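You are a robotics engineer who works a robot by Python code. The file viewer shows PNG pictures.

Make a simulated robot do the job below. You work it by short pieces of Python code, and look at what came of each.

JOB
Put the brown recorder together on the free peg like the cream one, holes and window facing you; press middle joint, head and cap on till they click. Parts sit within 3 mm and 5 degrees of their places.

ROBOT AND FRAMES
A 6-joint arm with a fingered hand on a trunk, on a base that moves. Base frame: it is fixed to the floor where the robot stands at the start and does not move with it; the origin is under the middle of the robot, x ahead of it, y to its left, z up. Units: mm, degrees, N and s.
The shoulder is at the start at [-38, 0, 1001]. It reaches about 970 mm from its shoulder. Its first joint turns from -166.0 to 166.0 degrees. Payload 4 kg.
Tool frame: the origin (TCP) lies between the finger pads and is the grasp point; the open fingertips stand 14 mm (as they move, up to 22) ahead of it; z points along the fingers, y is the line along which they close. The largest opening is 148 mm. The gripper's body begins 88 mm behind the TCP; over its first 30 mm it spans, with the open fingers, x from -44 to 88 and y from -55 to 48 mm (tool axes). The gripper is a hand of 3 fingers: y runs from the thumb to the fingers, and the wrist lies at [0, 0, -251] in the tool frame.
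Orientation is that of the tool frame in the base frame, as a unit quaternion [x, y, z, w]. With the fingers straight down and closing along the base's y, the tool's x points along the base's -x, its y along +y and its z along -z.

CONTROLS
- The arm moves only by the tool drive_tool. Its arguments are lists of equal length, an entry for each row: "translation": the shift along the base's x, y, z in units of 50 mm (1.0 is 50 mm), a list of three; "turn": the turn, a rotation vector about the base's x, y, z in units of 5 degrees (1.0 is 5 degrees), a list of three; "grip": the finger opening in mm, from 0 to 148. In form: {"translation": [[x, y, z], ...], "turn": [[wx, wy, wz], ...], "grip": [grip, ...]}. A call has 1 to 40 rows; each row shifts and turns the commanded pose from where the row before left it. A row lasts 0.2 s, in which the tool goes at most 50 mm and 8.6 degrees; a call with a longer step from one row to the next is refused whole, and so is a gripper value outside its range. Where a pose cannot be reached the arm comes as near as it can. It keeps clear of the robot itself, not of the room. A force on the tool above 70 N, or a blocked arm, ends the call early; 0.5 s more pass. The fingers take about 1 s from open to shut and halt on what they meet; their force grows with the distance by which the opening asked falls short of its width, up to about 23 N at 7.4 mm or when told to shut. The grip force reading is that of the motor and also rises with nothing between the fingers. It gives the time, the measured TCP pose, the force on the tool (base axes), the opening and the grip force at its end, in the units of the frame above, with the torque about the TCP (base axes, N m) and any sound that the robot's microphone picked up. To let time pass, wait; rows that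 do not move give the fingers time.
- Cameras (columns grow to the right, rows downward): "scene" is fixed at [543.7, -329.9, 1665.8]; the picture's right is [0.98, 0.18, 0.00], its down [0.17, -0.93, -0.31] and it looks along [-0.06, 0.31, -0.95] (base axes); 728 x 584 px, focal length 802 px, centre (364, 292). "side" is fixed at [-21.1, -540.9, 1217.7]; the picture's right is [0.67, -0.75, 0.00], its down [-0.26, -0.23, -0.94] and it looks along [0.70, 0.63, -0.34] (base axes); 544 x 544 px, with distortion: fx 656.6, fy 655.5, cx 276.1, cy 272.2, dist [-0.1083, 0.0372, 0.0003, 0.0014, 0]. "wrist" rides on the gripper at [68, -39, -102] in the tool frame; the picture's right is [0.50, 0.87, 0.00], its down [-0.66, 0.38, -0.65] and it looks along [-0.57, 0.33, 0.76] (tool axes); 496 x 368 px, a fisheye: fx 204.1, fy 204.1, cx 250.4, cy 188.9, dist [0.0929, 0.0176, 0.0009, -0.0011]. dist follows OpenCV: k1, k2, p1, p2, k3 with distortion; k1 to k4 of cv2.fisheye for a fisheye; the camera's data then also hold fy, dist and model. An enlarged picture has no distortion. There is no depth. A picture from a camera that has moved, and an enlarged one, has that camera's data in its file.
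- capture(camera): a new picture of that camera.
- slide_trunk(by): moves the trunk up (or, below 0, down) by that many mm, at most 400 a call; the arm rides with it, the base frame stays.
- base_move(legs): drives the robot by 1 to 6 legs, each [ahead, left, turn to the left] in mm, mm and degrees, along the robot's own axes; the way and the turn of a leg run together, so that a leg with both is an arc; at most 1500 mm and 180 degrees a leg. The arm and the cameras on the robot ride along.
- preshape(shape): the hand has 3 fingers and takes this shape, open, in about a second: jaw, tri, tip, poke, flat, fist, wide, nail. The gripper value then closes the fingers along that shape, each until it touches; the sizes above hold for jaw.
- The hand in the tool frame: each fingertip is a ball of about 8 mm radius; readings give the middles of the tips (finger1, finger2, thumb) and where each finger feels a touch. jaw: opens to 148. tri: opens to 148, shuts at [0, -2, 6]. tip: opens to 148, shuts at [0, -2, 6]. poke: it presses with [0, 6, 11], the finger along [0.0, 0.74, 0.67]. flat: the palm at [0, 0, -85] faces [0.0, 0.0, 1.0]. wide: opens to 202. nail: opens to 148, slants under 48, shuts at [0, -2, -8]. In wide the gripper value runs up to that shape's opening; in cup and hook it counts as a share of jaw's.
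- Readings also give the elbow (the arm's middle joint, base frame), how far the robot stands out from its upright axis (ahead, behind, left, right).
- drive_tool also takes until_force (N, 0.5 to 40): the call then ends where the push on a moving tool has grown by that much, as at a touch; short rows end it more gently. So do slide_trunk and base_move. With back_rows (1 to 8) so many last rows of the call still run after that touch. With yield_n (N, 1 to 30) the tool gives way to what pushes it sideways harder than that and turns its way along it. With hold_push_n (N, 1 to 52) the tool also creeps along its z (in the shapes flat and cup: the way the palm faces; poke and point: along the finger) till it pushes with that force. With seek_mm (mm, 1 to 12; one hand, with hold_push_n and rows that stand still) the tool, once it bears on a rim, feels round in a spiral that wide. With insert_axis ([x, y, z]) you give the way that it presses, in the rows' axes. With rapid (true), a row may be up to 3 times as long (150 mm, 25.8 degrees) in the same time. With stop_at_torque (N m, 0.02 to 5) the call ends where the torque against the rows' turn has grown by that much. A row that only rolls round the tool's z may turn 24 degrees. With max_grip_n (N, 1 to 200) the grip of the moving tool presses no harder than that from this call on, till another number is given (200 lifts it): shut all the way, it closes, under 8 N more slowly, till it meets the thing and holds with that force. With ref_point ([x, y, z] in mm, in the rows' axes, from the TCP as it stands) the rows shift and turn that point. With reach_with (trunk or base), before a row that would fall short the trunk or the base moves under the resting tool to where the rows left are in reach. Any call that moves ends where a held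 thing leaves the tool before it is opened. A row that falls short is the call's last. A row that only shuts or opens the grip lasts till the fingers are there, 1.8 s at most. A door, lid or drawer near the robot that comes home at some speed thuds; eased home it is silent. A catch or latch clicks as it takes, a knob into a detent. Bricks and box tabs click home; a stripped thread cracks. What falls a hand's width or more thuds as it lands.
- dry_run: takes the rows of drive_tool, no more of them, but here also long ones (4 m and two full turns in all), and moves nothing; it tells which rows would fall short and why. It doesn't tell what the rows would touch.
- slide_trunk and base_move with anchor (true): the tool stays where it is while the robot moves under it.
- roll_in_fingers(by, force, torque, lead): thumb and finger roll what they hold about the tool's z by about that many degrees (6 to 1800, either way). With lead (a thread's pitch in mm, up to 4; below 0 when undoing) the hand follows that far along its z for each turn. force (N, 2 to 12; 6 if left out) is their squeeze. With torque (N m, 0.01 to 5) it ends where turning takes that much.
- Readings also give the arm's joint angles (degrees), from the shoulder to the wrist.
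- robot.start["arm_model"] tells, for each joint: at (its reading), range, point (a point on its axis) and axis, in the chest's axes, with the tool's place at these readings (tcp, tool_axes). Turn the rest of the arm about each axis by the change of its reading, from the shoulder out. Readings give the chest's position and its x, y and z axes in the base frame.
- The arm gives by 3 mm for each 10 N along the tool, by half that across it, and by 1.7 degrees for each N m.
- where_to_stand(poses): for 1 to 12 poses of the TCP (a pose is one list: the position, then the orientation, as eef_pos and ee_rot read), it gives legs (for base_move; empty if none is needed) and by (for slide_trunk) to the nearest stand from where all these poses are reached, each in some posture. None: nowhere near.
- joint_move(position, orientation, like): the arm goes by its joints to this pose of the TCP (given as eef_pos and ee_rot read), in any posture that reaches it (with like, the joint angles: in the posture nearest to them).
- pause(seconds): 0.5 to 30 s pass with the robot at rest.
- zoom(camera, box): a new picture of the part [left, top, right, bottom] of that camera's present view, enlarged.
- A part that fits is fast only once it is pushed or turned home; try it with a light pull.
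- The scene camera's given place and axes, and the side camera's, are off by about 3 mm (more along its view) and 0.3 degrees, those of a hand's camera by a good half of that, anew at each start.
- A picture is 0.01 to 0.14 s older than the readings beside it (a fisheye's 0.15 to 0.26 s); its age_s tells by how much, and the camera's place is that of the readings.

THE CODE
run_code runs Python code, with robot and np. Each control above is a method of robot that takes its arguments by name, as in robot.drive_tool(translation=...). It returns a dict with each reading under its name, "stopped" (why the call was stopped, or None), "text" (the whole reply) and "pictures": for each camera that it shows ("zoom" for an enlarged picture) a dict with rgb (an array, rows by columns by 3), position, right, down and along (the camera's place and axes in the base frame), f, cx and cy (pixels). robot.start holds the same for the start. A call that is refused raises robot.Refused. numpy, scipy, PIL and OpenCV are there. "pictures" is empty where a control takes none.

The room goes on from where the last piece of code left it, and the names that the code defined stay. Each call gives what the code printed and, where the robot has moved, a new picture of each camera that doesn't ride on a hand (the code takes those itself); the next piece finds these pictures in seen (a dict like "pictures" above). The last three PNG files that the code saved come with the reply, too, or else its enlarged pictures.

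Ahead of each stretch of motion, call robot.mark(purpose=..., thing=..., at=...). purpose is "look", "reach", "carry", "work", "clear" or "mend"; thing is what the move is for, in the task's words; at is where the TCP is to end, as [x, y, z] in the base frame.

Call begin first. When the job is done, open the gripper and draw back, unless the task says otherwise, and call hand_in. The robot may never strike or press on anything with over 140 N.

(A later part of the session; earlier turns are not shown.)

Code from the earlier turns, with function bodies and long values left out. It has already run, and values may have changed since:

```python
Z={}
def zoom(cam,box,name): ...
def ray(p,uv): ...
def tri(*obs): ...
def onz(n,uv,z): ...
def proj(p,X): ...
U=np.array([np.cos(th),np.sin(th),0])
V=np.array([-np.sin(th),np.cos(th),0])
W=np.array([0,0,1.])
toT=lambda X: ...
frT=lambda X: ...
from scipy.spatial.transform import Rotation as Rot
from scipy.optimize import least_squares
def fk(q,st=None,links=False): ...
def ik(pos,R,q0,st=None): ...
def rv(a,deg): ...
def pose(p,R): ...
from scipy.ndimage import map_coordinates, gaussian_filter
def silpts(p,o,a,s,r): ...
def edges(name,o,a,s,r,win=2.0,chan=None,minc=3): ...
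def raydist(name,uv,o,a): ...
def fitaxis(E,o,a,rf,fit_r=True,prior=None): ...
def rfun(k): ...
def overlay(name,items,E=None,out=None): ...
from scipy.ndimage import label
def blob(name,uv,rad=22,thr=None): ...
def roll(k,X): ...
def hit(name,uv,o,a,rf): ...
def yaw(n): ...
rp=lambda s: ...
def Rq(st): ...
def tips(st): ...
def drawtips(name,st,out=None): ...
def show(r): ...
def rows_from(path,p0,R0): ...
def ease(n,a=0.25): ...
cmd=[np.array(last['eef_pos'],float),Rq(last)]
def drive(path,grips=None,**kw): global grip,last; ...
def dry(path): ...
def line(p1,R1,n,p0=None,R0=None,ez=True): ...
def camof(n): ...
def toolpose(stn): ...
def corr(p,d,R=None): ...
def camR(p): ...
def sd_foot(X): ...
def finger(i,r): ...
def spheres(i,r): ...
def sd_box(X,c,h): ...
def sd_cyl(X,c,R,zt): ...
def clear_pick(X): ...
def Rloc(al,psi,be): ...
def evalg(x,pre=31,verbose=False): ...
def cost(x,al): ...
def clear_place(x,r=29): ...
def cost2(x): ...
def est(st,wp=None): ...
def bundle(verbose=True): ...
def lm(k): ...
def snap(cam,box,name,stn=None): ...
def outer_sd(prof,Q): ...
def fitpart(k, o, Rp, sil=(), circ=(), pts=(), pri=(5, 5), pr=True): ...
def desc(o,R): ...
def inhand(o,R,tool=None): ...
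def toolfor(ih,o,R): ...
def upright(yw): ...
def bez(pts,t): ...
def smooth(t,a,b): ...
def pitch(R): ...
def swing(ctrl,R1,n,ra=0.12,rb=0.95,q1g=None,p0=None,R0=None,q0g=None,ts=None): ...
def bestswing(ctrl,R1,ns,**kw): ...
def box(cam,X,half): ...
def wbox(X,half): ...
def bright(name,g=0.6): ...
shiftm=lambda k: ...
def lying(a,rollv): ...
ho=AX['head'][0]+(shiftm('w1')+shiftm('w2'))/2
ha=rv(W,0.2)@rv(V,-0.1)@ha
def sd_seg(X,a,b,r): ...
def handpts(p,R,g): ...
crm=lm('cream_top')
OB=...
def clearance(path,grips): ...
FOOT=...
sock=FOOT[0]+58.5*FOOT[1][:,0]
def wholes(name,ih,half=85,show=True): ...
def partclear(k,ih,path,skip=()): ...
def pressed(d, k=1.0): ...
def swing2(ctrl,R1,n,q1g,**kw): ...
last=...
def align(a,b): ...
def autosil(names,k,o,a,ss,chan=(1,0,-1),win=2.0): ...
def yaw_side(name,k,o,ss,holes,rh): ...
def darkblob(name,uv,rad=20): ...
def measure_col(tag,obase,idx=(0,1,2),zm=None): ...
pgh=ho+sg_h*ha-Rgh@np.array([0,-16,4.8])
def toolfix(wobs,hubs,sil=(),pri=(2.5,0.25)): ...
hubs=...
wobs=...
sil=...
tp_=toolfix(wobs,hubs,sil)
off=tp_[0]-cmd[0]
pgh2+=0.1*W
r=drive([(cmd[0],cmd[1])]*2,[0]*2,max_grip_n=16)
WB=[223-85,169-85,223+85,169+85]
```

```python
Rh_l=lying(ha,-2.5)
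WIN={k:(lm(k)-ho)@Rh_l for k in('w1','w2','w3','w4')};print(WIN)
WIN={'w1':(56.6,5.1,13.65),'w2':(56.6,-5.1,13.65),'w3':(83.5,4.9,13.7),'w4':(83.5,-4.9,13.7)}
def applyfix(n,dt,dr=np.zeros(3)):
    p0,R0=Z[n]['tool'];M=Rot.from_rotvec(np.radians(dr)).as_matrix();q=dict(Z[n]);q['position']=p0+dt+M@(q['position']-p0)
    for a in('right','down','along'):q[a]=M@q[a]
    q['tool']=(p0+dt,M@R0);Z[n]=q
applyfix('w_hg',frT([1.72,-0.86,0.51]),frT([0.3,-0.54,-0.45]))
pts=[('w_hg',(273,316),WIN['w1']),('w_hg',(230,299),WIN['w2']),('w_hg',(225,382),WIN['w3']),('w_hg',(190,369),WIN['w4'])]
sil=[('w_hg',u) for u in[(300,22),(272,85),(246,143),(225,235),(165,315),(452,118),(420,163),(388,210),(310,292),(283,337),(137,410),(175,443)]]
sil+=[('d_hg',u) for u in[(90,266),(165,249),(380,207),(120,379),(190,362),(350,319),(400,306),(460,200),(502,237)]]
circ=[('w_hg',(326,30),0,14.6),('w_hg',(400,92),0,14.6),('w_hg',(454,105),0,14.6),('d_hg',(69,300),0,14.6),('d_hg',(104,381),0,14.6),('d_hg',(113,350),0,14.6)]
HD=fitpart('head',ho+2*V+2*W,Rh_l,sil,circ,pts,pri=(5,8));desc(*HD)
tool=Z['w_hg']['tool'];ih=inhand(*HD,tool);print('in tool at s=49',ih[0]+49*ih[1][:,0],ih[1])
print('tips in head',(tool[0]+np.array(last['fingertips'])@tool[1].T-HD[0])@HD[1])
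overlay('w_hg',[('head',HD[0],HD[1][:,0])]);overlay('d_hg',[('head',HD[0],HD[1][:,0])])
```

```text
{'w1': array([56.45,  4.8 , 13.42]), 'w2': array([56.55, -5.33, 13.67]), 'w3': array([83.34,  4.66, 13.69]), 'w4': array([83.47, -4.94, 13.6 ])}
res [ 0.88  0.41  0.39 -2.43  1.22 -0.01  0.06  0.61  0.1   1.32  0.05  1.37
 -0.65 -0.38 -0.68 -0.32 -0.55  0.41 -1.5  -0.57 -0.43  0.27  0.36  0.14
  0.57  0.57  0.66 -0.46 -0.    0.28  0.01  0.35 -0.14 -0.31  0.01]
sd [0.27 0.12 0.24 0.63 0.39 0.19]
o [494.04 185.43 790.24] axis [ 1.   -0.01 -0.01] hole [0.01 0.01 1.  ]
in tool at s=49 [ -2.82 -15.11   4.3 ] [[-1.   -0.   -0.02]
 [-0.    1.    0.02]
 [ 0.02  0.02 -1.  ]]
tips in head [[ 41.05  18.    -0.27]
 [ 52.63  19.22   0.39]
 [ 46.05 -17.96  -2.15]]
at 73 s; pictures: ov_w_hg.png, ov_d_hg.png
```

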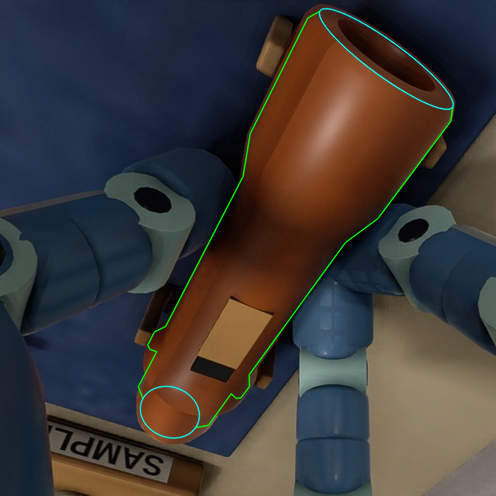

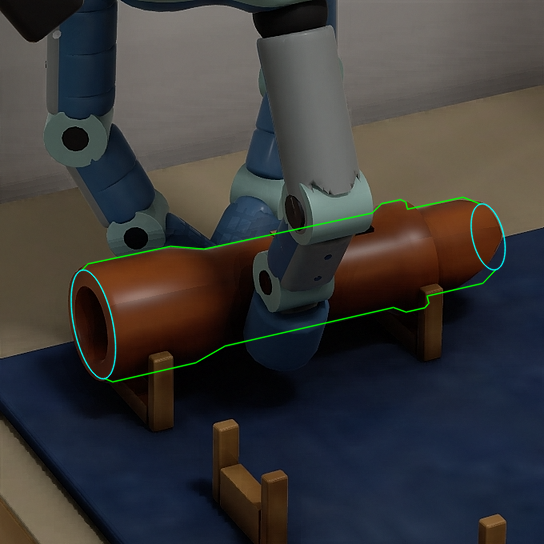

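```python
IH=ih
# top of the standing column, from both fixed cameras
snap('scene',box('scene',sock+165*W,26),'s_t');snap('side',box('side',sock+160*W,30),'d_t')
gs=proj(Z['s_t'],sock+168.5*W)[0];gd=proj(Z['d_t'],sock+168.5*W)[0]
def discs(name,uv,rad):
    im=gaussian_filter(Z[name]['rgb'][...,0].astype(float),0.7);x0,y0=int(uv[0]),int(uv[1]);v0=im[y0,x0]
    lb,_=label(im<v0+35);m=lb==lb[y0,x0];ys,xs=np.nonzero(m);return np.array([xs.mean()+.5,ys.mean()+.5]),m.sum()
bs,bd=discs('s_t',gs,0),discs('d_t',gd,0);print(gs,bs,gd,bd)
TOP,e=tri(('s_t',bs[0]),('d_t',bd[0]));print(toT(TOP),e)
OB.pop('head',None)
p1,R1=toolfor(IH,TOP+9*W,upright(0.5));print(toT(p1),toT(R1[:,2]))
c0=cmd[0]
ctrl=[c0+110*W,c0+230*W+30*U-70*V,p1+45*W-75*U,p1]
path,qs=bestswing(ctrl,R1,range(23,29),ra=0.08,rb=0.93,q1g=[6,5,0,138,15,-65,-95])
for (p,R),q in list(zip(path,qs))[::2]: print(toT(p),'bottom',toT(p+R@IH[0]),q)
clearance(path,[20]*len(path));partclear('head',IH,path);dry(path)
```

```text
[384.89 290.03] (array([366.71, 290.09]), np.int64(24089)) [281.07 217.54] (array([278.49, 219.69]), np.int64(1938))
[ 713.02   61.08 1004.92] [0.02, 0.02]
[ 708.4    76.08 1059.97] [1.   0.02 0.02]
rows 23 min |j6| 1.7
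[539.09 200.94 799.03] bottom [493.02 185.65 795.78] [ -5.79  19.3    0.   112.66  -1.9   36.84 -60.97]
[539.87 199.24 823.64] bottom [493.74 184.09 820.42] [ -5.67  16.61   0.   111.95  -1.9   40.29 -60.97]
[543.9  191.29 866.62] bottom [497.91 176.64 860.51] [ -4.53  10.48   0.   113.23  -1.36  41.63 -62.11]
[552.05 177.36 911.9 ] bottom [508.43 163.65 895.25] [ -1.99   0.24   0.   121.37   0.66  30.78 -66.42]
[564.11 159.82 954.72] bottom [525.56 147.86 927.55] [  0.87  -8.49   0.   128.86   3.02  18.16 -71.42]
[579.96 140.57 993.46] bottom [548.48 130.31 957.8 ] [  3.55 -14.32   0.   134.53   5.37   5.26 -76.43]
[ 599.39  121.38 1026.36] bottom [576.7  112.04 984.34] [  5.61 -16.7    0.   139.03   7.73  -9.71 -81.44]
[ 622.13  103.88 1051.59] bottom [ 609.55   94.13 1005.6 ] [  6.65 -14.73   0.   142.41  10.08 -28.13 -86.45]
[ 647.82   89.6  1067.19] bottom [ 645.97   77.56 1020.08] [  6.68  -7.51   0.   143.77  12.44 -50.12 -91.45]
[ 676.03   79.91 1071.12] bottom [ 680.42   65.41 1024.89] [  7.17   0.6    0.   141.11  13.87 -63.82 -94.51]
[ 698.6    76.43 1065.09] bottom [ 703.28   61.54 1019.01] [  8.03   4.37   0.   137.61  13.99 -64.72 -94.76]
[ 708.4    76.08 1059.97] bottom [ 713.02   61.08 1013.92] [  8.29   6.15   0.   136.05  13.99 -64.92 -94.76]
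{'cap': (95.6, 0), 'cream': (53.1, 22), 'built': (24.9, 22), 'mat': (20.2, 0), 'wall': (75.9, 22)}
part {'cap': (102.4, 1), 'cream': (57.8, 8), 'built': (-5.7, 22), 'mat': (14.9, 0), 'wall': (71.1, 22)}
max step 24.099243287719055 7.339543424205236
every row is in reach
fingertips at the last pose, as now bent (base frame): [[690.0, -195.0, 1054.0], [690.0, -194.0, 1065.0], [678.0, -229.0, 1059.0]]
at 73 s; pictures: scene, side, s_t.png, d_t.png
```

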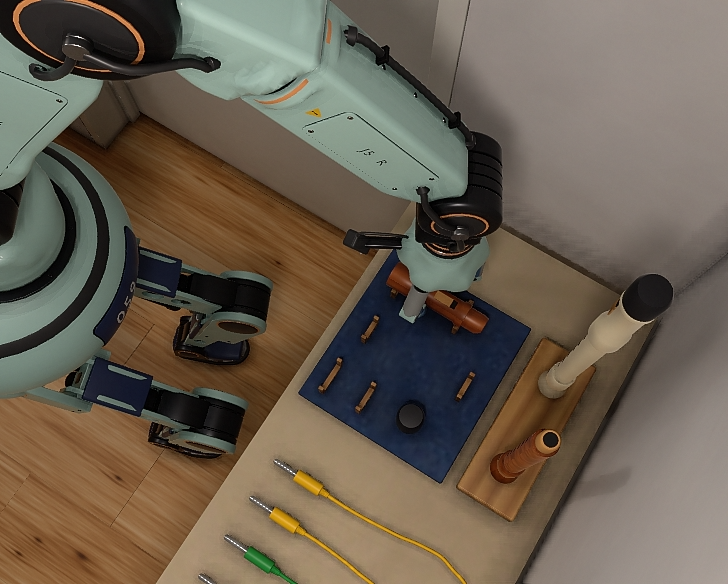

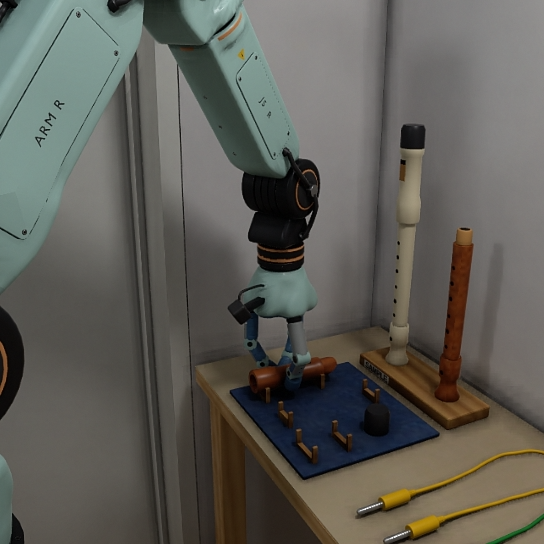

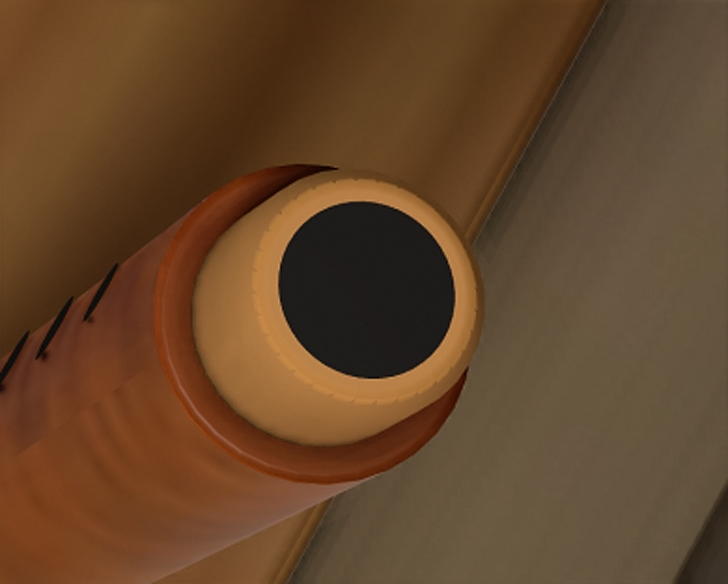

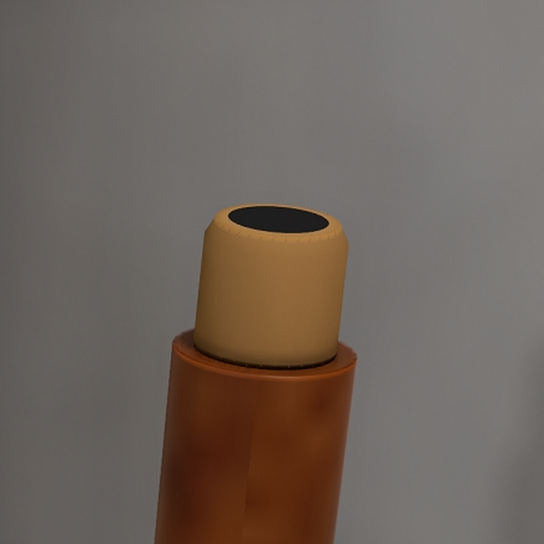

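```python
p1,R1=toolfor(IH,TOP+11*W,upright(0.5))
ctrl=[c0+110*W,c0+240*W+40*U-80*V,p1+50*W-55*U,p1]
path,qs=bestswing(ctrl,R1,range(23,29),ra=0.10,rb=0.96,q1g=[6,5,0,138,15,-65,-95]);print(qs[:,3].max())
clearance(path,[20]*len(path));partclear('head',IH,path[:-5]);dry(path)
robot.mark(purpose='carry',thing='head',at=[float(x) for x in p1-29*W])
r=drive(path);print(r['fingertips'],r.get('touch'),r['joint angles'])
snap('side',box('side',TOP+55*W,70),'d_h1');bright('d_h1')
snap('wrist',wbox(TOP+25*W,70),'w_h6');bright('w_h6')
snap('scene',box('scene',TOP+100*W,48),'s_h1');bright('s_h1',0.8)
print('tool est - cmd',toT(Z['w_h6']['tool'][0]-cmd[0]),toT(np.degrees(Rot.from_matrix(Z['w_h6']['tool'][1]@cmd[1].T).as_rotvec())))
```

```text
rows 24 min |j6| 1.5
140.62815740526895
{'cap': (95.5, 0), 'cream': (53.1, 23), 'built': (26.3, 23), 'mat': (19.9, 0), 'wall': (75.9, 23)}
part {'cap': (102.3, 1), 'cream': (53.2, 9), 'built': (25.2, 18), 'mat': (14.6, 0), 'wall': (101.8, 18)}
max step 24.173868809157046 6.870050534907812
every row is in reach
fingertips at the last pose, as now bent (base frame): [[690.0, -195.0, 1056.0], [690.0, -194.0, 1067.0], [678.0, -229.0, 1061.0]]
t 78.0 pos T [ 709.68   75.12 1062.1 ] F T [ 0.28 -0.43  0.2 ] Tq [-0.01  0.03 -0.04] w 26.1 16.0 stopped None
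  err T [ 1.28 -0.96  0.13] [-0.04 -0.15  0.23]
[[5.1, 2.9, 4.7], [-6.3, 3.2, 4.8], [0.2, -33.1, 6.1]] [None, None, [0.7, -27.7, 4.3]] [8.2, 6.0, 0.0, 136.1, 13.9, -65.0, -94.8]
wrist px 256 118
tool est - cmd [-0.09 -0.07  0.14] [-0.04 -0.21  0.24]
at 78 s; pictures: scene, side, d_h1.png, w_h6.png, s_h1.png
```

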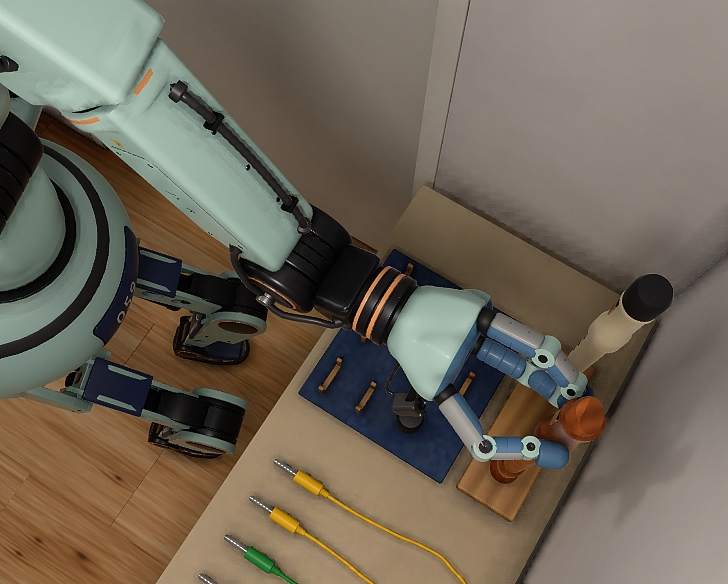

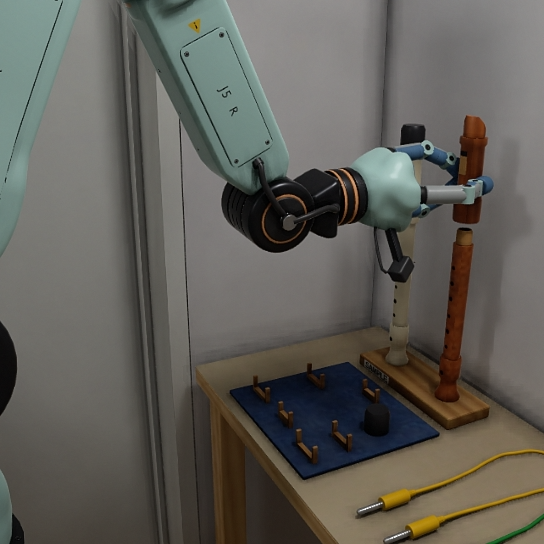

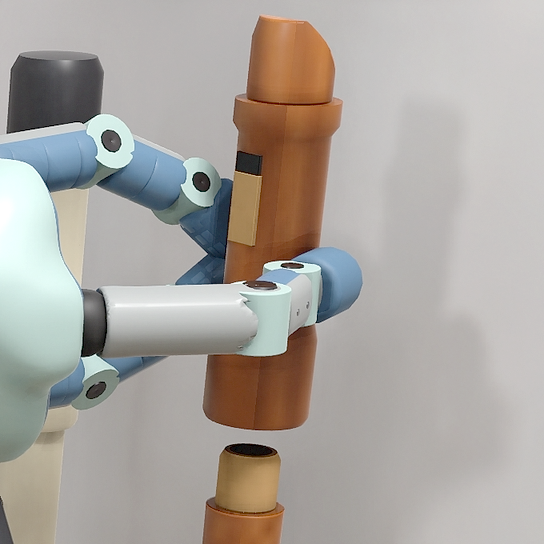

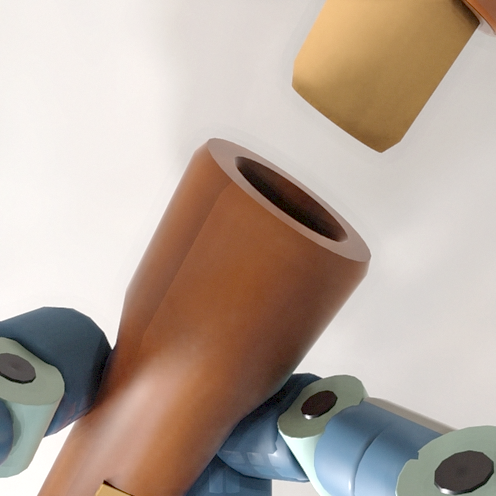

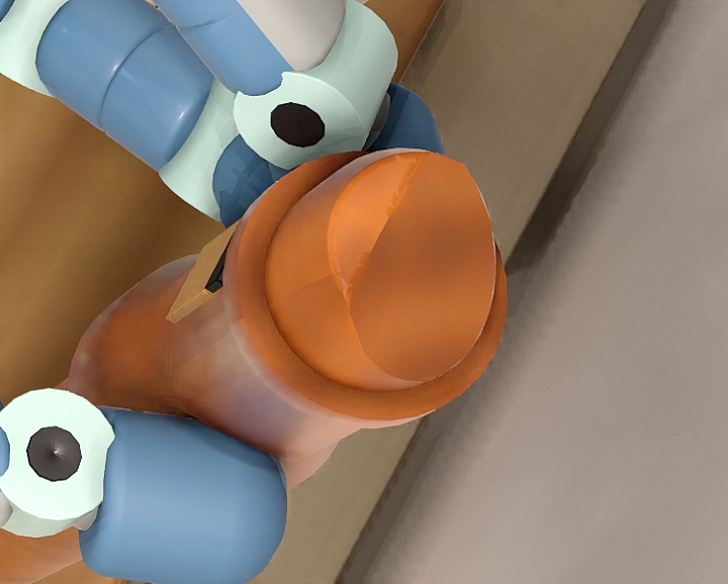

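```python
o0,R0_=cmd[0]+cmd[1]@IH[0],cmd[1]@IH[1]
silA=autosil(['d_h1'],'head',o0,W,np.r_[5,9,13,64,70,76,82,93,96,103,107.],win=3)
silA=[s for s in silA]
pts=[('d_h1',(228,240),WIN['w1']),('d_h1',(250,246),WIN['w2']),('d_h1',(237,151),WIN['w3']),('d_h1',(259,155),WIN['w4']),('s_h1',(168,320),WIN['w2']),('s_h1',(206,288),WIN['w4']),('s_h1',(236,224),WIN['w3'])]
circ=[('s_h1',u,99,14.3) for u in[(238,265),(272,362),(370,420),(480,360),(506,290),(300,168)]]+[('s_h1',u,99,12.3) for u in[(266,275),(300,355),(370,391)]]+[('d_h1',(255,429),0,14.6),('d_h1',(285,104),99,12.3)]
silA+=[('s_h1',u) for u in[(185,256),(110,305),(75,360),(325,460)]]
HD=fitpart('head',o0,R0_,silA,circ,pts,pri=(4,3));desc(*HD);print(toT(HD[1][:,0])*57.3,'yaw',yaw(HD[1][:,2]),'bottom-TOP',toT(HD[0]-TOP))
for n_,us in(('d_h1',[(220,465),(216,497),(280,470),(277,500),(204,405),(206,375),(309,410),(313,375)]),('w_h6',[(294,65),(320,10),(402,140),(470,40),(196,155),(135,275),(367,272),(290,370)])):
    print(n_,[round(float(raydist(n_,u,TOP,W)),2) for u in us]);c,d=ray(Z[n_],us[0]);print('  n',toT(np.cross(W,d)/np.linalg.norm(np.cross(W,d))))
overlay('d_h1',[('head',HD[0],HD[1][:,0])]);overlay('s_h1',[('head',HD[0],HD[1][:,0])]);overlay('w_h6',[('head',HD[0],HD[1][:,0]),('mid',TOP-168.5*W,W)])
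```

```text
res [-0.07 -0.05 -0.02  0.25  0.11  0.29 -0.   -0.08 -0.09 -0.13 -0.07  0.11
  0.04  0.13  0.15  0.12  0.21  0.19  0.12  0.05 -0.01 -0.12  0.12  0.17
 -0.06 -0.15  0.16  0.1   0.95  0.69  1.68  0.67  1.05  1.03  0.32  0.51
  0.17 -0.12 -0.28  1.2   0.11  0.04 -0.21  1.02  0.7  -1.44  0.21  0.68
 -0.87  2.28 -2.79]
sd [0.15 0.09 0.1  0.12 0.19 0.59]
o [ 712.41   60.43 1015.73] axis [-0.02 -0.01  1.  ] hole [-1.   -0.04 -0.02]
[-0.98 -0.85 57.29] yaw 2.313385813219554 bottom-TOP [-0.61 -0.66 10.81]
d_h1 [8.83, 9.02, -9.36, -9.49, 15.53, 15.85, -15.89, -15.86]
  n [-0.74  0.67  0.  ]
w_h6 [-9.64, -10.09, 8.5, 8.39, -15.89, -16.06, 15.77, 15.31]
  n [-0.16  0.99  0.  ]
at 78 s; pictures: ov_d_h1.png, ov_s_h1.png, ov_w_h6.png
```

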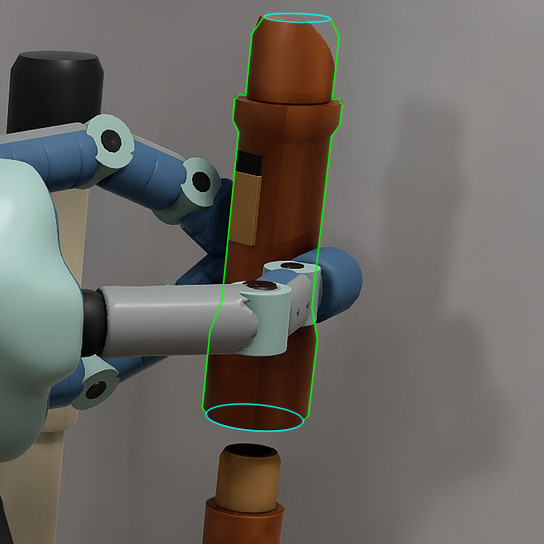

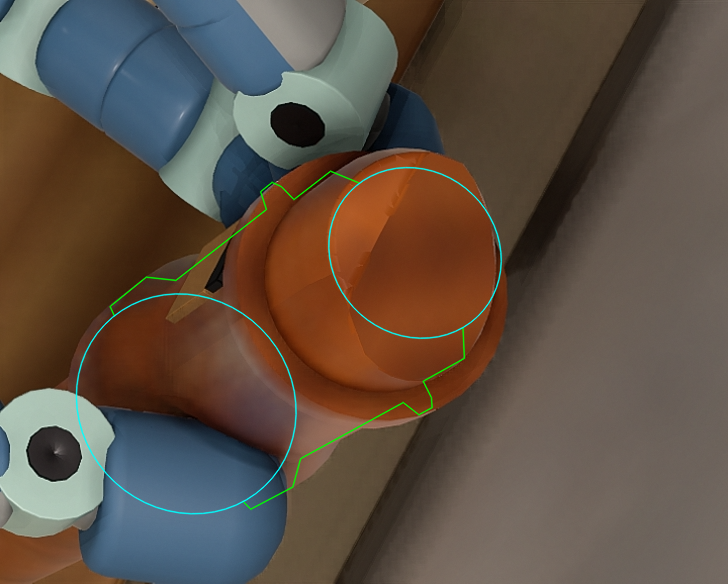

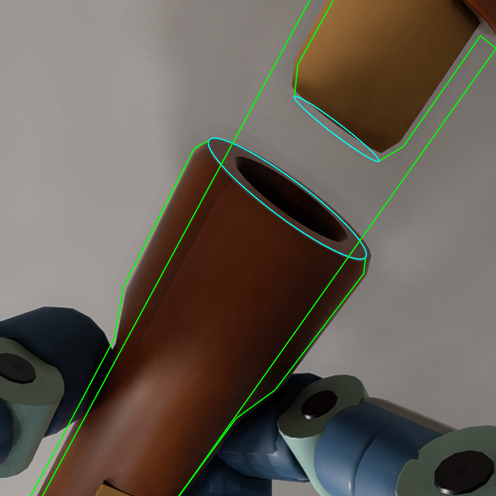

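```python
snap('side',box('side',HD[0]+72*W,26),'d_w1');bright('d_w1')
snap('side',box('side',np.r_[crm[:2],986.4+72],26),'d_w2');bright('d_w2')
```

```text
at 78 s; pictures: d_w1.png, d_w2.png
```

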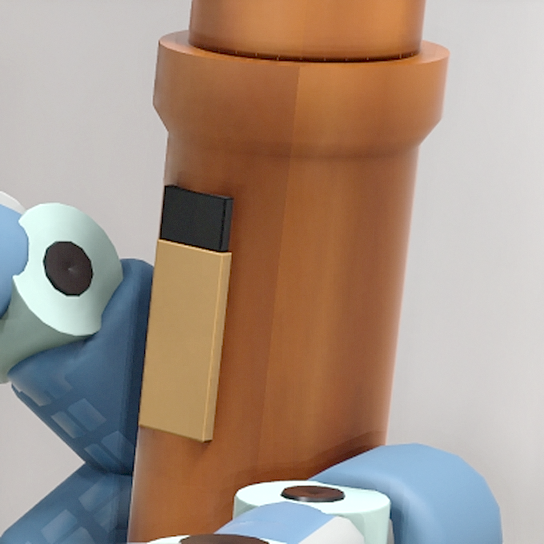

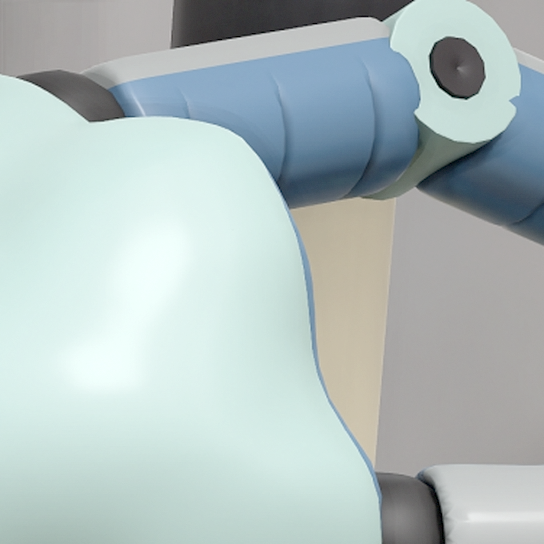

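```python
def winyaw(name,o,edge,rights,lefts):
    R_=np.mean([raydist(name,u,o,W) for u in rights]);Lf=np.mean([raydist(name,u,o,W) for u in lefts]);cen=R_+13.3
    off=np.mean([raydist(name,u,o,W) for u in edge])-cen
    c,dd=ray(Z[name],edge[0]);dv=np.r_[dd[:2],0];dv/=np.linalg.norm(dv);n=np.cross(W,dv)
    h=n*off/13.3-dv*np.sqrt(1-(off/13.3)**2);print(name,'dia',round(Lf-R_,2),'edge yaw',round(yaw(h),1),'-> window yaw',round(yaw(h)-np.degrees(np.arcsin(5.1/13.3)),1))
winyaw('d_w1',HD[0],[(231,252),(212,440)],[(408,250),(387,430)],[(166,170),(132,520)])
winyaw('d_top',crm,[(227,229),(223,302)],[(299,229),(294,302)],[(208,195),(195,350)])
```

```text
d_w1 dia 26.64 edge yaw 23.1 -> window yaw 0.6
d_top dia 26.85 edge yaw 20.9 -> window yaw -1.7
at 78 s; pictures: none, as the robot has not moved
```

```python
ob=np.r_[(TOP+0.5*U+0.6*V)[:2],HD[0][2]]
IH=inhand(ob,HD[1])
seat=np.r_[TOP[:2],986.7]
pH,RH=toolfor(IH,seat,upright(0.3));print(toT(pH-cmd[0]))
pm=pH+21*W
path=line(pm,RH,2,ez=False)+line(pH-0.5*W,RH,6,p0=pm,R0=RH,ez=False)
r=drive(path,until_force=5);print(r['text'])
snap('side',box('side',TOP+40*W,75),'d_h2');bright('d_h2')
snap('wrist',wbox(seat+8*W,55),'w_h7');bright('w_h7')
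```

```text
[  0.82   0.23 -29.17]
t 79.6 pos T [ 708.37   76.21 1049.1 ] F T [0.09 0.04 0.9 ] Tq [-0.01 -0.    0.  ] w 26.1 16.2 stopped stopped in row 5: the force on the tool changed by as much as was asked; the commanded pose now lies on the row's line, as far along as the tool got
  err T [-0.85 -0.11 16.8 ] [ 0.1  -0.06 -0.25]
time: 79.6
eef_pos: [685.0, -195.9, 1049.1]
ee_rot: [0.135, 0.692, -0.146, 0.693]
wrist_force: [0.1, 0.0, 0.9]
torque: [-0.01, 0.0, 0.0]
gripper_width: 26.1
gripper_force: 16.2
shape: jaw
fingertips: [[2.9, 2.9, 3.5], [-6.5, 3.0, 4.0], [0.2, -33.1, 6.1]]
touch: [-, -, [-0.2, -29.2, 3.2]]
joint angles: [6.6, 7.5, 0.0, 135.8, 18.0, -65.5, -97.3]
elbow: [272.2, -71.3, 1343.5]
joints allow a turn about the tool's z of: [270.0, -70.0]
trunk travel left (down, up): [-150.0, 167.0]
robot x, y, heading: [155.0, -65.5, -0.0]
stands out: [549.0, 316.0, 361.0, 260.0]
chest position: [87.5, -62.0, 1006.5]
chest axes: [[0.9806, 0.0015, -0.196], [-0.0015, 1.0, 0.0], [0.196, 0.0003, 0.9806]]
stopped in row 5: the force on the tool changed by as much as was asked; the commanded pose now lies on the row's line, as far along as the tool got
wrist px 263 109
at 80 s; pictures: scene, side, d_h2.png, w_h7.png
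```

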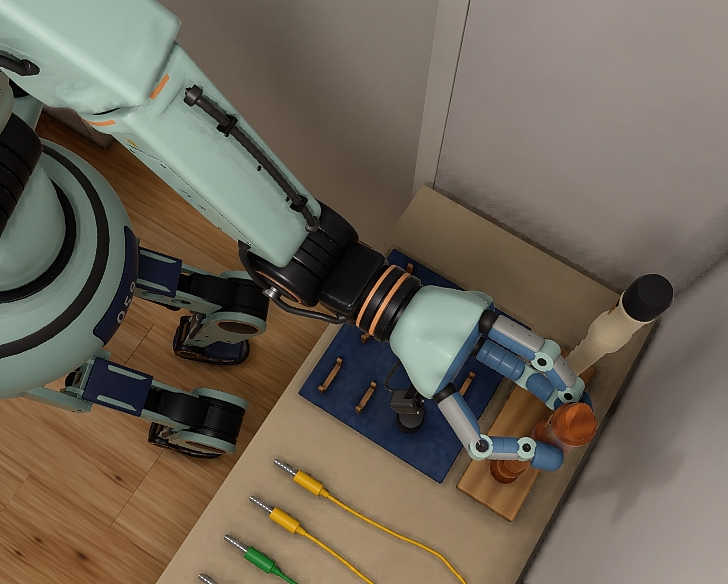

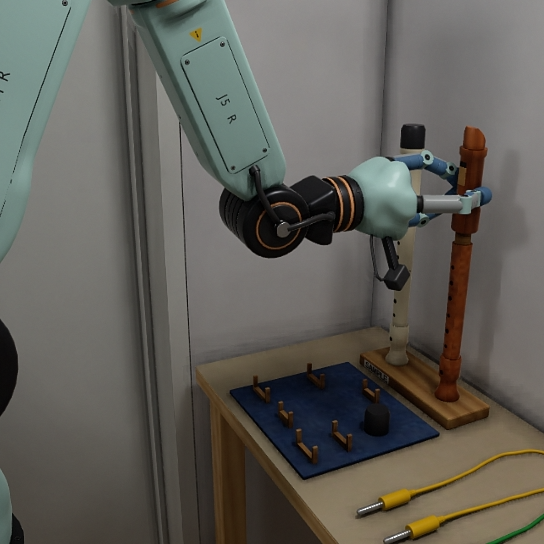

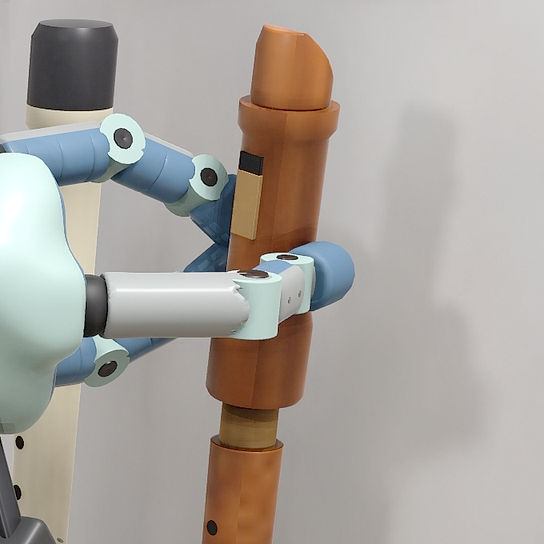

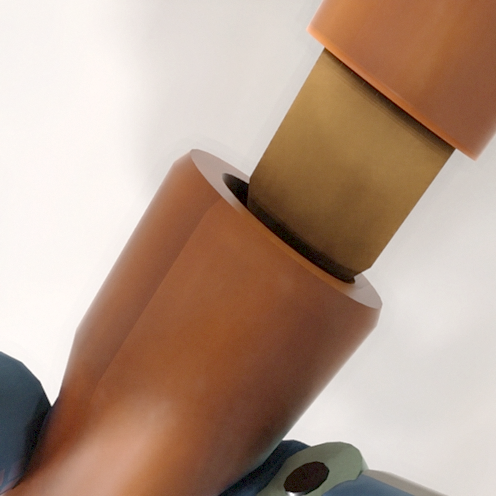

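```python
for n_,us in(('d_h2',[(222,412),(220,436),(278,415),(276,438),(207,385),(210,350),(303,390),(307,355),(211,450),(203,530),(282,455),(274,535)]),('w_h7',[(255,168),(320,55),(377,258),(450,155),(175,162),(85,315),(375,325),(290,435)])):
    d=np.array([float(raydist(n_,u,TOP,W)) for u in us]);print(n_,d,'tenon',d[:4].mean().round(2),'head',d[4:8].mean().round(2))
print('tool est - cmd',toT(Z['w_h7']['tool'][0]-cmd[0]))
snap('wrist',wbox(TOP,28),'w_h8');bright('w_h8')
snap('side',box('side',TOP,26),'d_h3');bright('d_h3')
```

```text
d_h2 [ 10.23  10.06  -7.89  -8.09  15.99  16.17 -14.92 -14.89  12.52  12.42
 -10.63 -11.02] tenon 1.08 head 0.59
w_h7 [ -5.97  -6.14  12.39  12.15 -14.51 -15.58  17.23  17.25] tenon 3.1 head 1.1
tool est - cmd [-0.71 -0.41 17.  ]
wrist px 253 125
at 80 s; pictures: w_h8.png, d_h3.png
```

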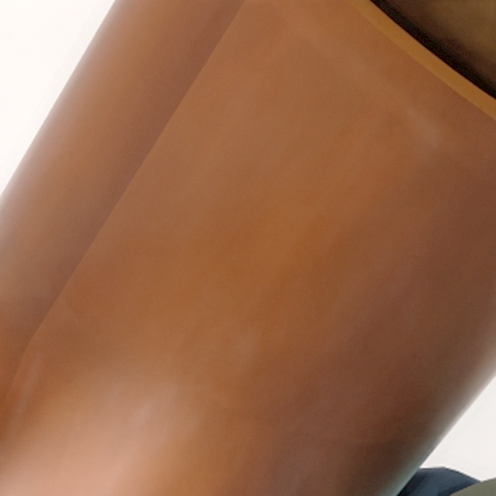

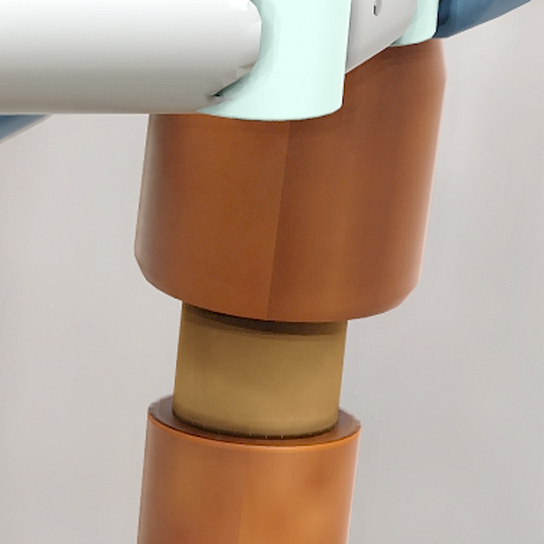

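```python
cmd[0][2]=1049.1
robot.mark(purpose='mend',thing='head',at=[float(x) for x in pH])
r=drive(line(cmd[0]+3.5*W,cmd[1],2,ez=False));print(r['chest position'],r['fingertips'],r.get('touch'))
snap('wrist',[215,65,305,155],'w_h8');bright('w_h8')
snap('side',box('side',TOP,26),'d_h3');bright('d_h3')
print('tool est - cmd',toT(Z['w_h8']['tool'][0]-cmd[0]))
```

```text
t 80.4 pos T [ 707.78   76.07 1053.6 ] F T [-0.06  1.49  0.1 ] Tq [ 0.01 -0.03 -0.03] w 26.1 16.1 stopped None
  err T [-1.45 -0.24  1.  ] [ 0.1  -0.06  0.1 ]
[87.5, -62.0, 1006.5] [[2.9, 2.9, 3.5], [-6.5, 3.0, 4.0], [0.2, -33.1, 6.1]] [None, None, [0.6, -29.0, 3.8]]
tool est - cmd [-1.46  0.1   1.52]
at 80 s; pictures: scene, side, w_h8.png, d_h3.png
```

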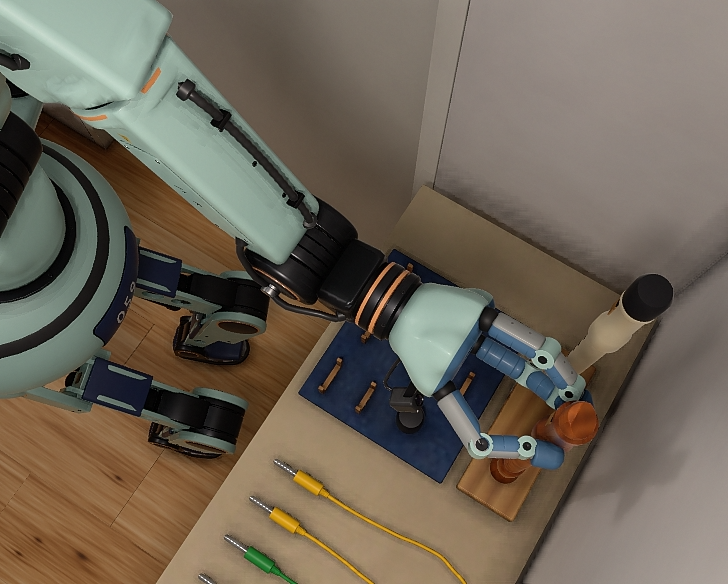

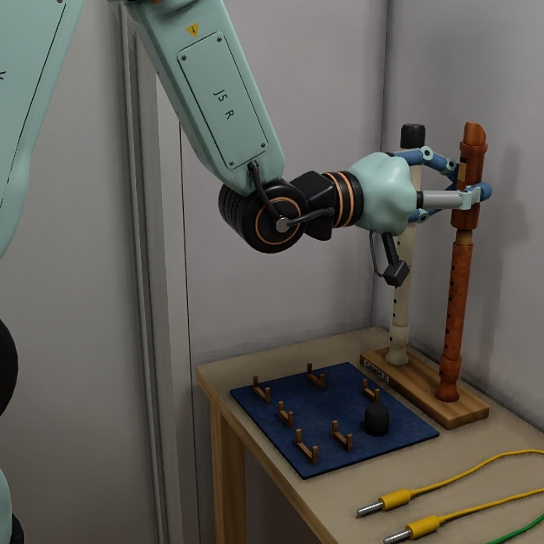

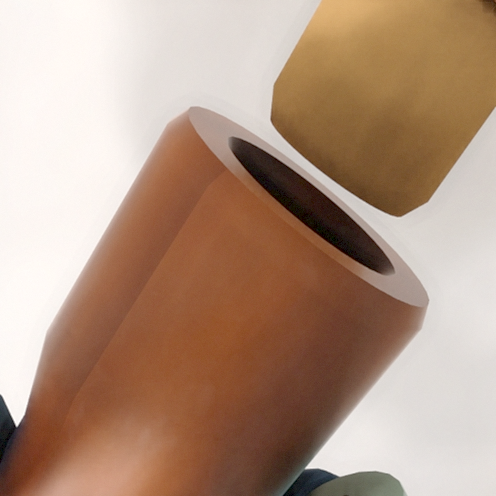

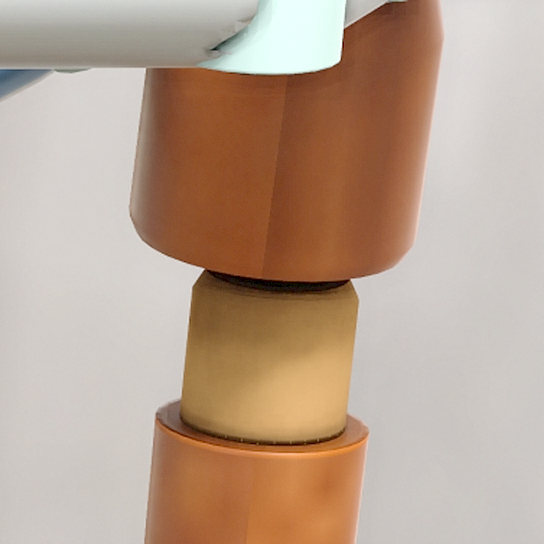

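```python
def lat(name,o,z0,z1,r,zref,win=3.0,chan=(0,0,-1)):
    ss=np.linspace(z0,z1,14)-o[2];E=edges(name,o,W,ss,r+0*ss,win=win,chan=list(chan))
    d=np.array([raydist(e[0],e[1],o,W) for e in E]);s=np.array([e[2] for e in E])+o[2]-zref;sg=np.array([e[3] for e in E])
    A=np.stack([np.ones(len(s)),s,sg],1);x=least_squares(lambda x:A@x-d,np.array([0,0,r]),loss='cauchy',f_scale=0.08).x
    c,dd=ray(Z[name],proj(Z[name],o)[0]);n=np.cross(W,dd);n/=np.linalg.norm(n)
    print(name,'centre',round(x[0],2),'lean',round(np.degrees(x[1]),2),'r',round(x[2],2),'n',len(E),'res',np.median(abs(A@x-d)).round(2));return x,toT(n)[:2]
def solve2(a,b): return np.linalg.solve(np.array([a[1],b[1]]),np.array([a[0],b[0]]))
ts_,n1=lat('d_h3',TOP,989,1001,9.2,1003);hs_,_=lat('d_h3',TOP,1011,1025,15.9,1007)
tw_,n2=lat('w_h8',TOP,993,1001,9.2,1003);hw_,_=lat('w_h8',TOP,1010,1031,15.9,1007)
dd_=solve2((hs_[0]-ts_[0],n1),(hw_[0]-tw_[0],n2));print('head - tenon',dd_,'lean',np.degrees(solve2((hs_[1],n1),(hw_[1],n2))))
print('socket r',[round(float(raydist('w_h8',u,TOP,W)-hw_[0]),2) for u in[(229,139),(394,273)]])
lat('d_t',TOP,989,1001,9.2,1003,chan=(1,0,-1));
snap('side',box('side',TOP+65*W,62),'d_h4');bright('d_h4');lat('d_h4',TOP,1068,1092,13.3,1007)
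```

```text
d_h3 centre 0.21 lean 0.16 r 9.29 n 28 res 0.01
d_h3 centre 1.68 lean -1.37 r 15.92 n 28 res 0.02
w_h8 centre 2.02 lean 0.21 r 9.23 n 18 res 0.01
w_h8 centre 2.24 lean -2.3 r 16.25 n 28 res 0.03
head - tenon [-2.26 -0.26] lean [-0.4  -2.44]
socket r [-10.55, 10.42]
d_t centre -0.02 lean 0.16 r 9.27 n 28 res 0.01
d_h4 centre 1.91 lean -1.35 r 13.47 n 28 res 0.09
at 80 s; pictures: d_h4.png
```

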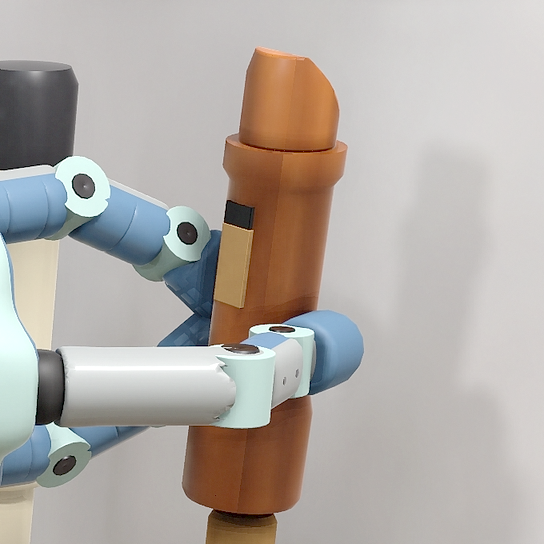

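```python
snap('scene',box('scene',TOP+55*W,60),'s_h2');bright('s_h2',0.8)
o_=np.r_[(TOP-2.3*U-0.26*V)[:2],1007.3];a_=frT([-0.007,-0.0426,1]);a_/=np.linalg.norm(a_)
overlay('s_h2',[('head',o_,a_),('mid',TOP-168.5*W,W),('foot',FOOT[0],W)])
measure_col('d_y1',np.r_[sock[:2],777.9])
```

```text
d_y1 lateral 0.1 lean deg 0.24 dr 0.05 yaw [0.9, 1.1, 1.0] res 0.02
d_y1 lateral -0.09 lean deg 0.12 dr 0.01 yaw [3.1] res 0.02
  hole0 - foot hole height 36.18
at 80 s; pictures: s_h2.png, ov_s_h2.png, d_y1.png
```

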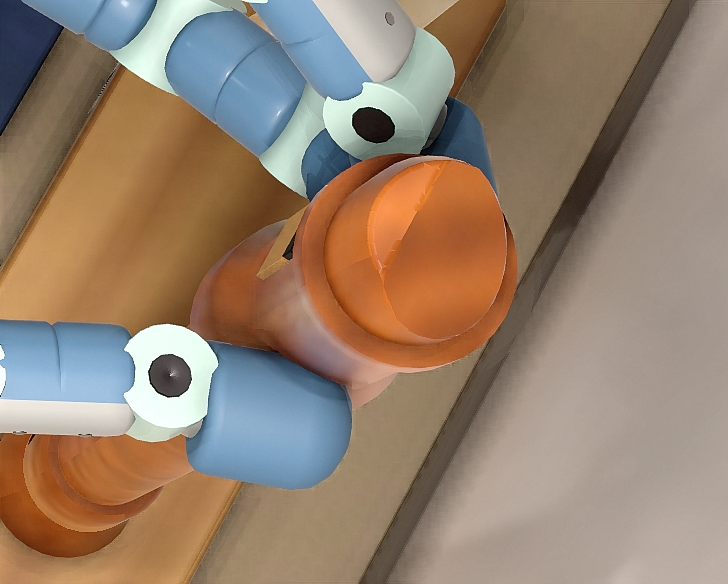

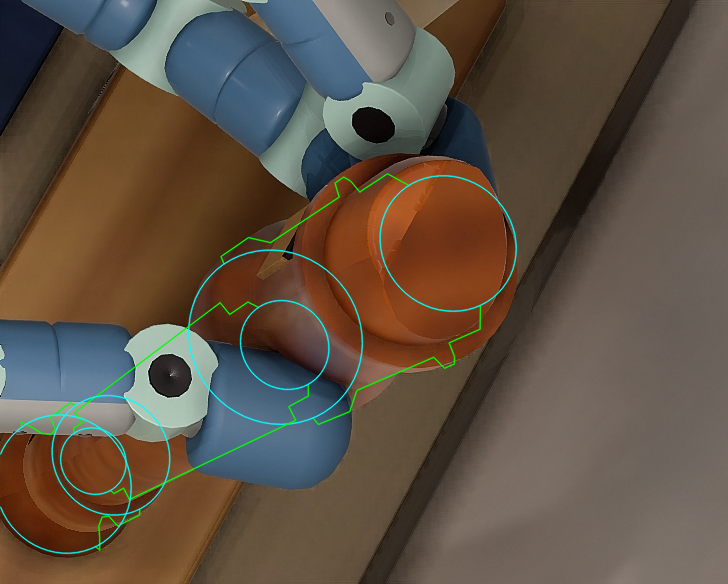

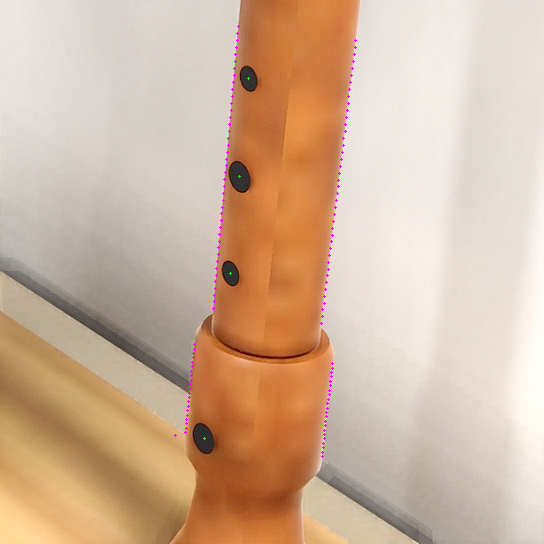

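```python
Rc=align(a_,W);tgt=np.r_[TOP[:2],o_[2]-0.5]
r=drive(line(tgt+Rc@(cmd[0]-o_),Rc@cmd[1],3,ez=False))
snap('wrist',[215,65,305,155],'w_h8');bright('w_h8')
snap('side',box('side',TOP,26),'d_h3');bright('d_h3')
ts_,n1=lat('d_h3',TOP,989,1001,9.2,1003);hs_,_=lat('d_h3',TOP,1011,1025,15.9,1007)
tw_,n2=lat('w_h8',TOP,993,1001,9.2,1003,win=4);hw_,_=lat('w_h8',TOP,1010,1031,15.9,1007,win=4)
dd_=solve2((hs_[0]-ts_[0],n1),(hw_[0]-tw_[0],n2));print('head - tenon',dd_,'lean',np.degrees(solve2((hs_[1],n1),(hw_[1],n2))))
snap('side',box('side',TOP+75*W,26),'d_w1');bright('d_w1')
```

```text
t 81.2 pos T [ 712.32   77.92 1052.2 ] F T [ 1.06  0.32 -0.9 ] Tq [ 0.   -0.01 -0.03] w 26.1 16.4 stopped None
  err T [ 0.48 -0.57  0.79] [ 0.22  0.01 -0.  ]
d_h3 centre 0.2 lean 0.2 r 9.29 n 28 res 0.01
d_h3 centre 0.22 lean -0.32 r 15.85 n 28 res 0.01
w_h8 centre 1.34 lean 0.88 r 9.19 n 18 res 0.01
w_h8 centre 1.97 lean -0.18 r 15.72 n 27 res 0.01
head - tenon [0.74 0.81] lean [ 0.34 -0.11]
at 81 s; pictures: scene, side, w_h8.png, d_h3.png, d_w1.png
```

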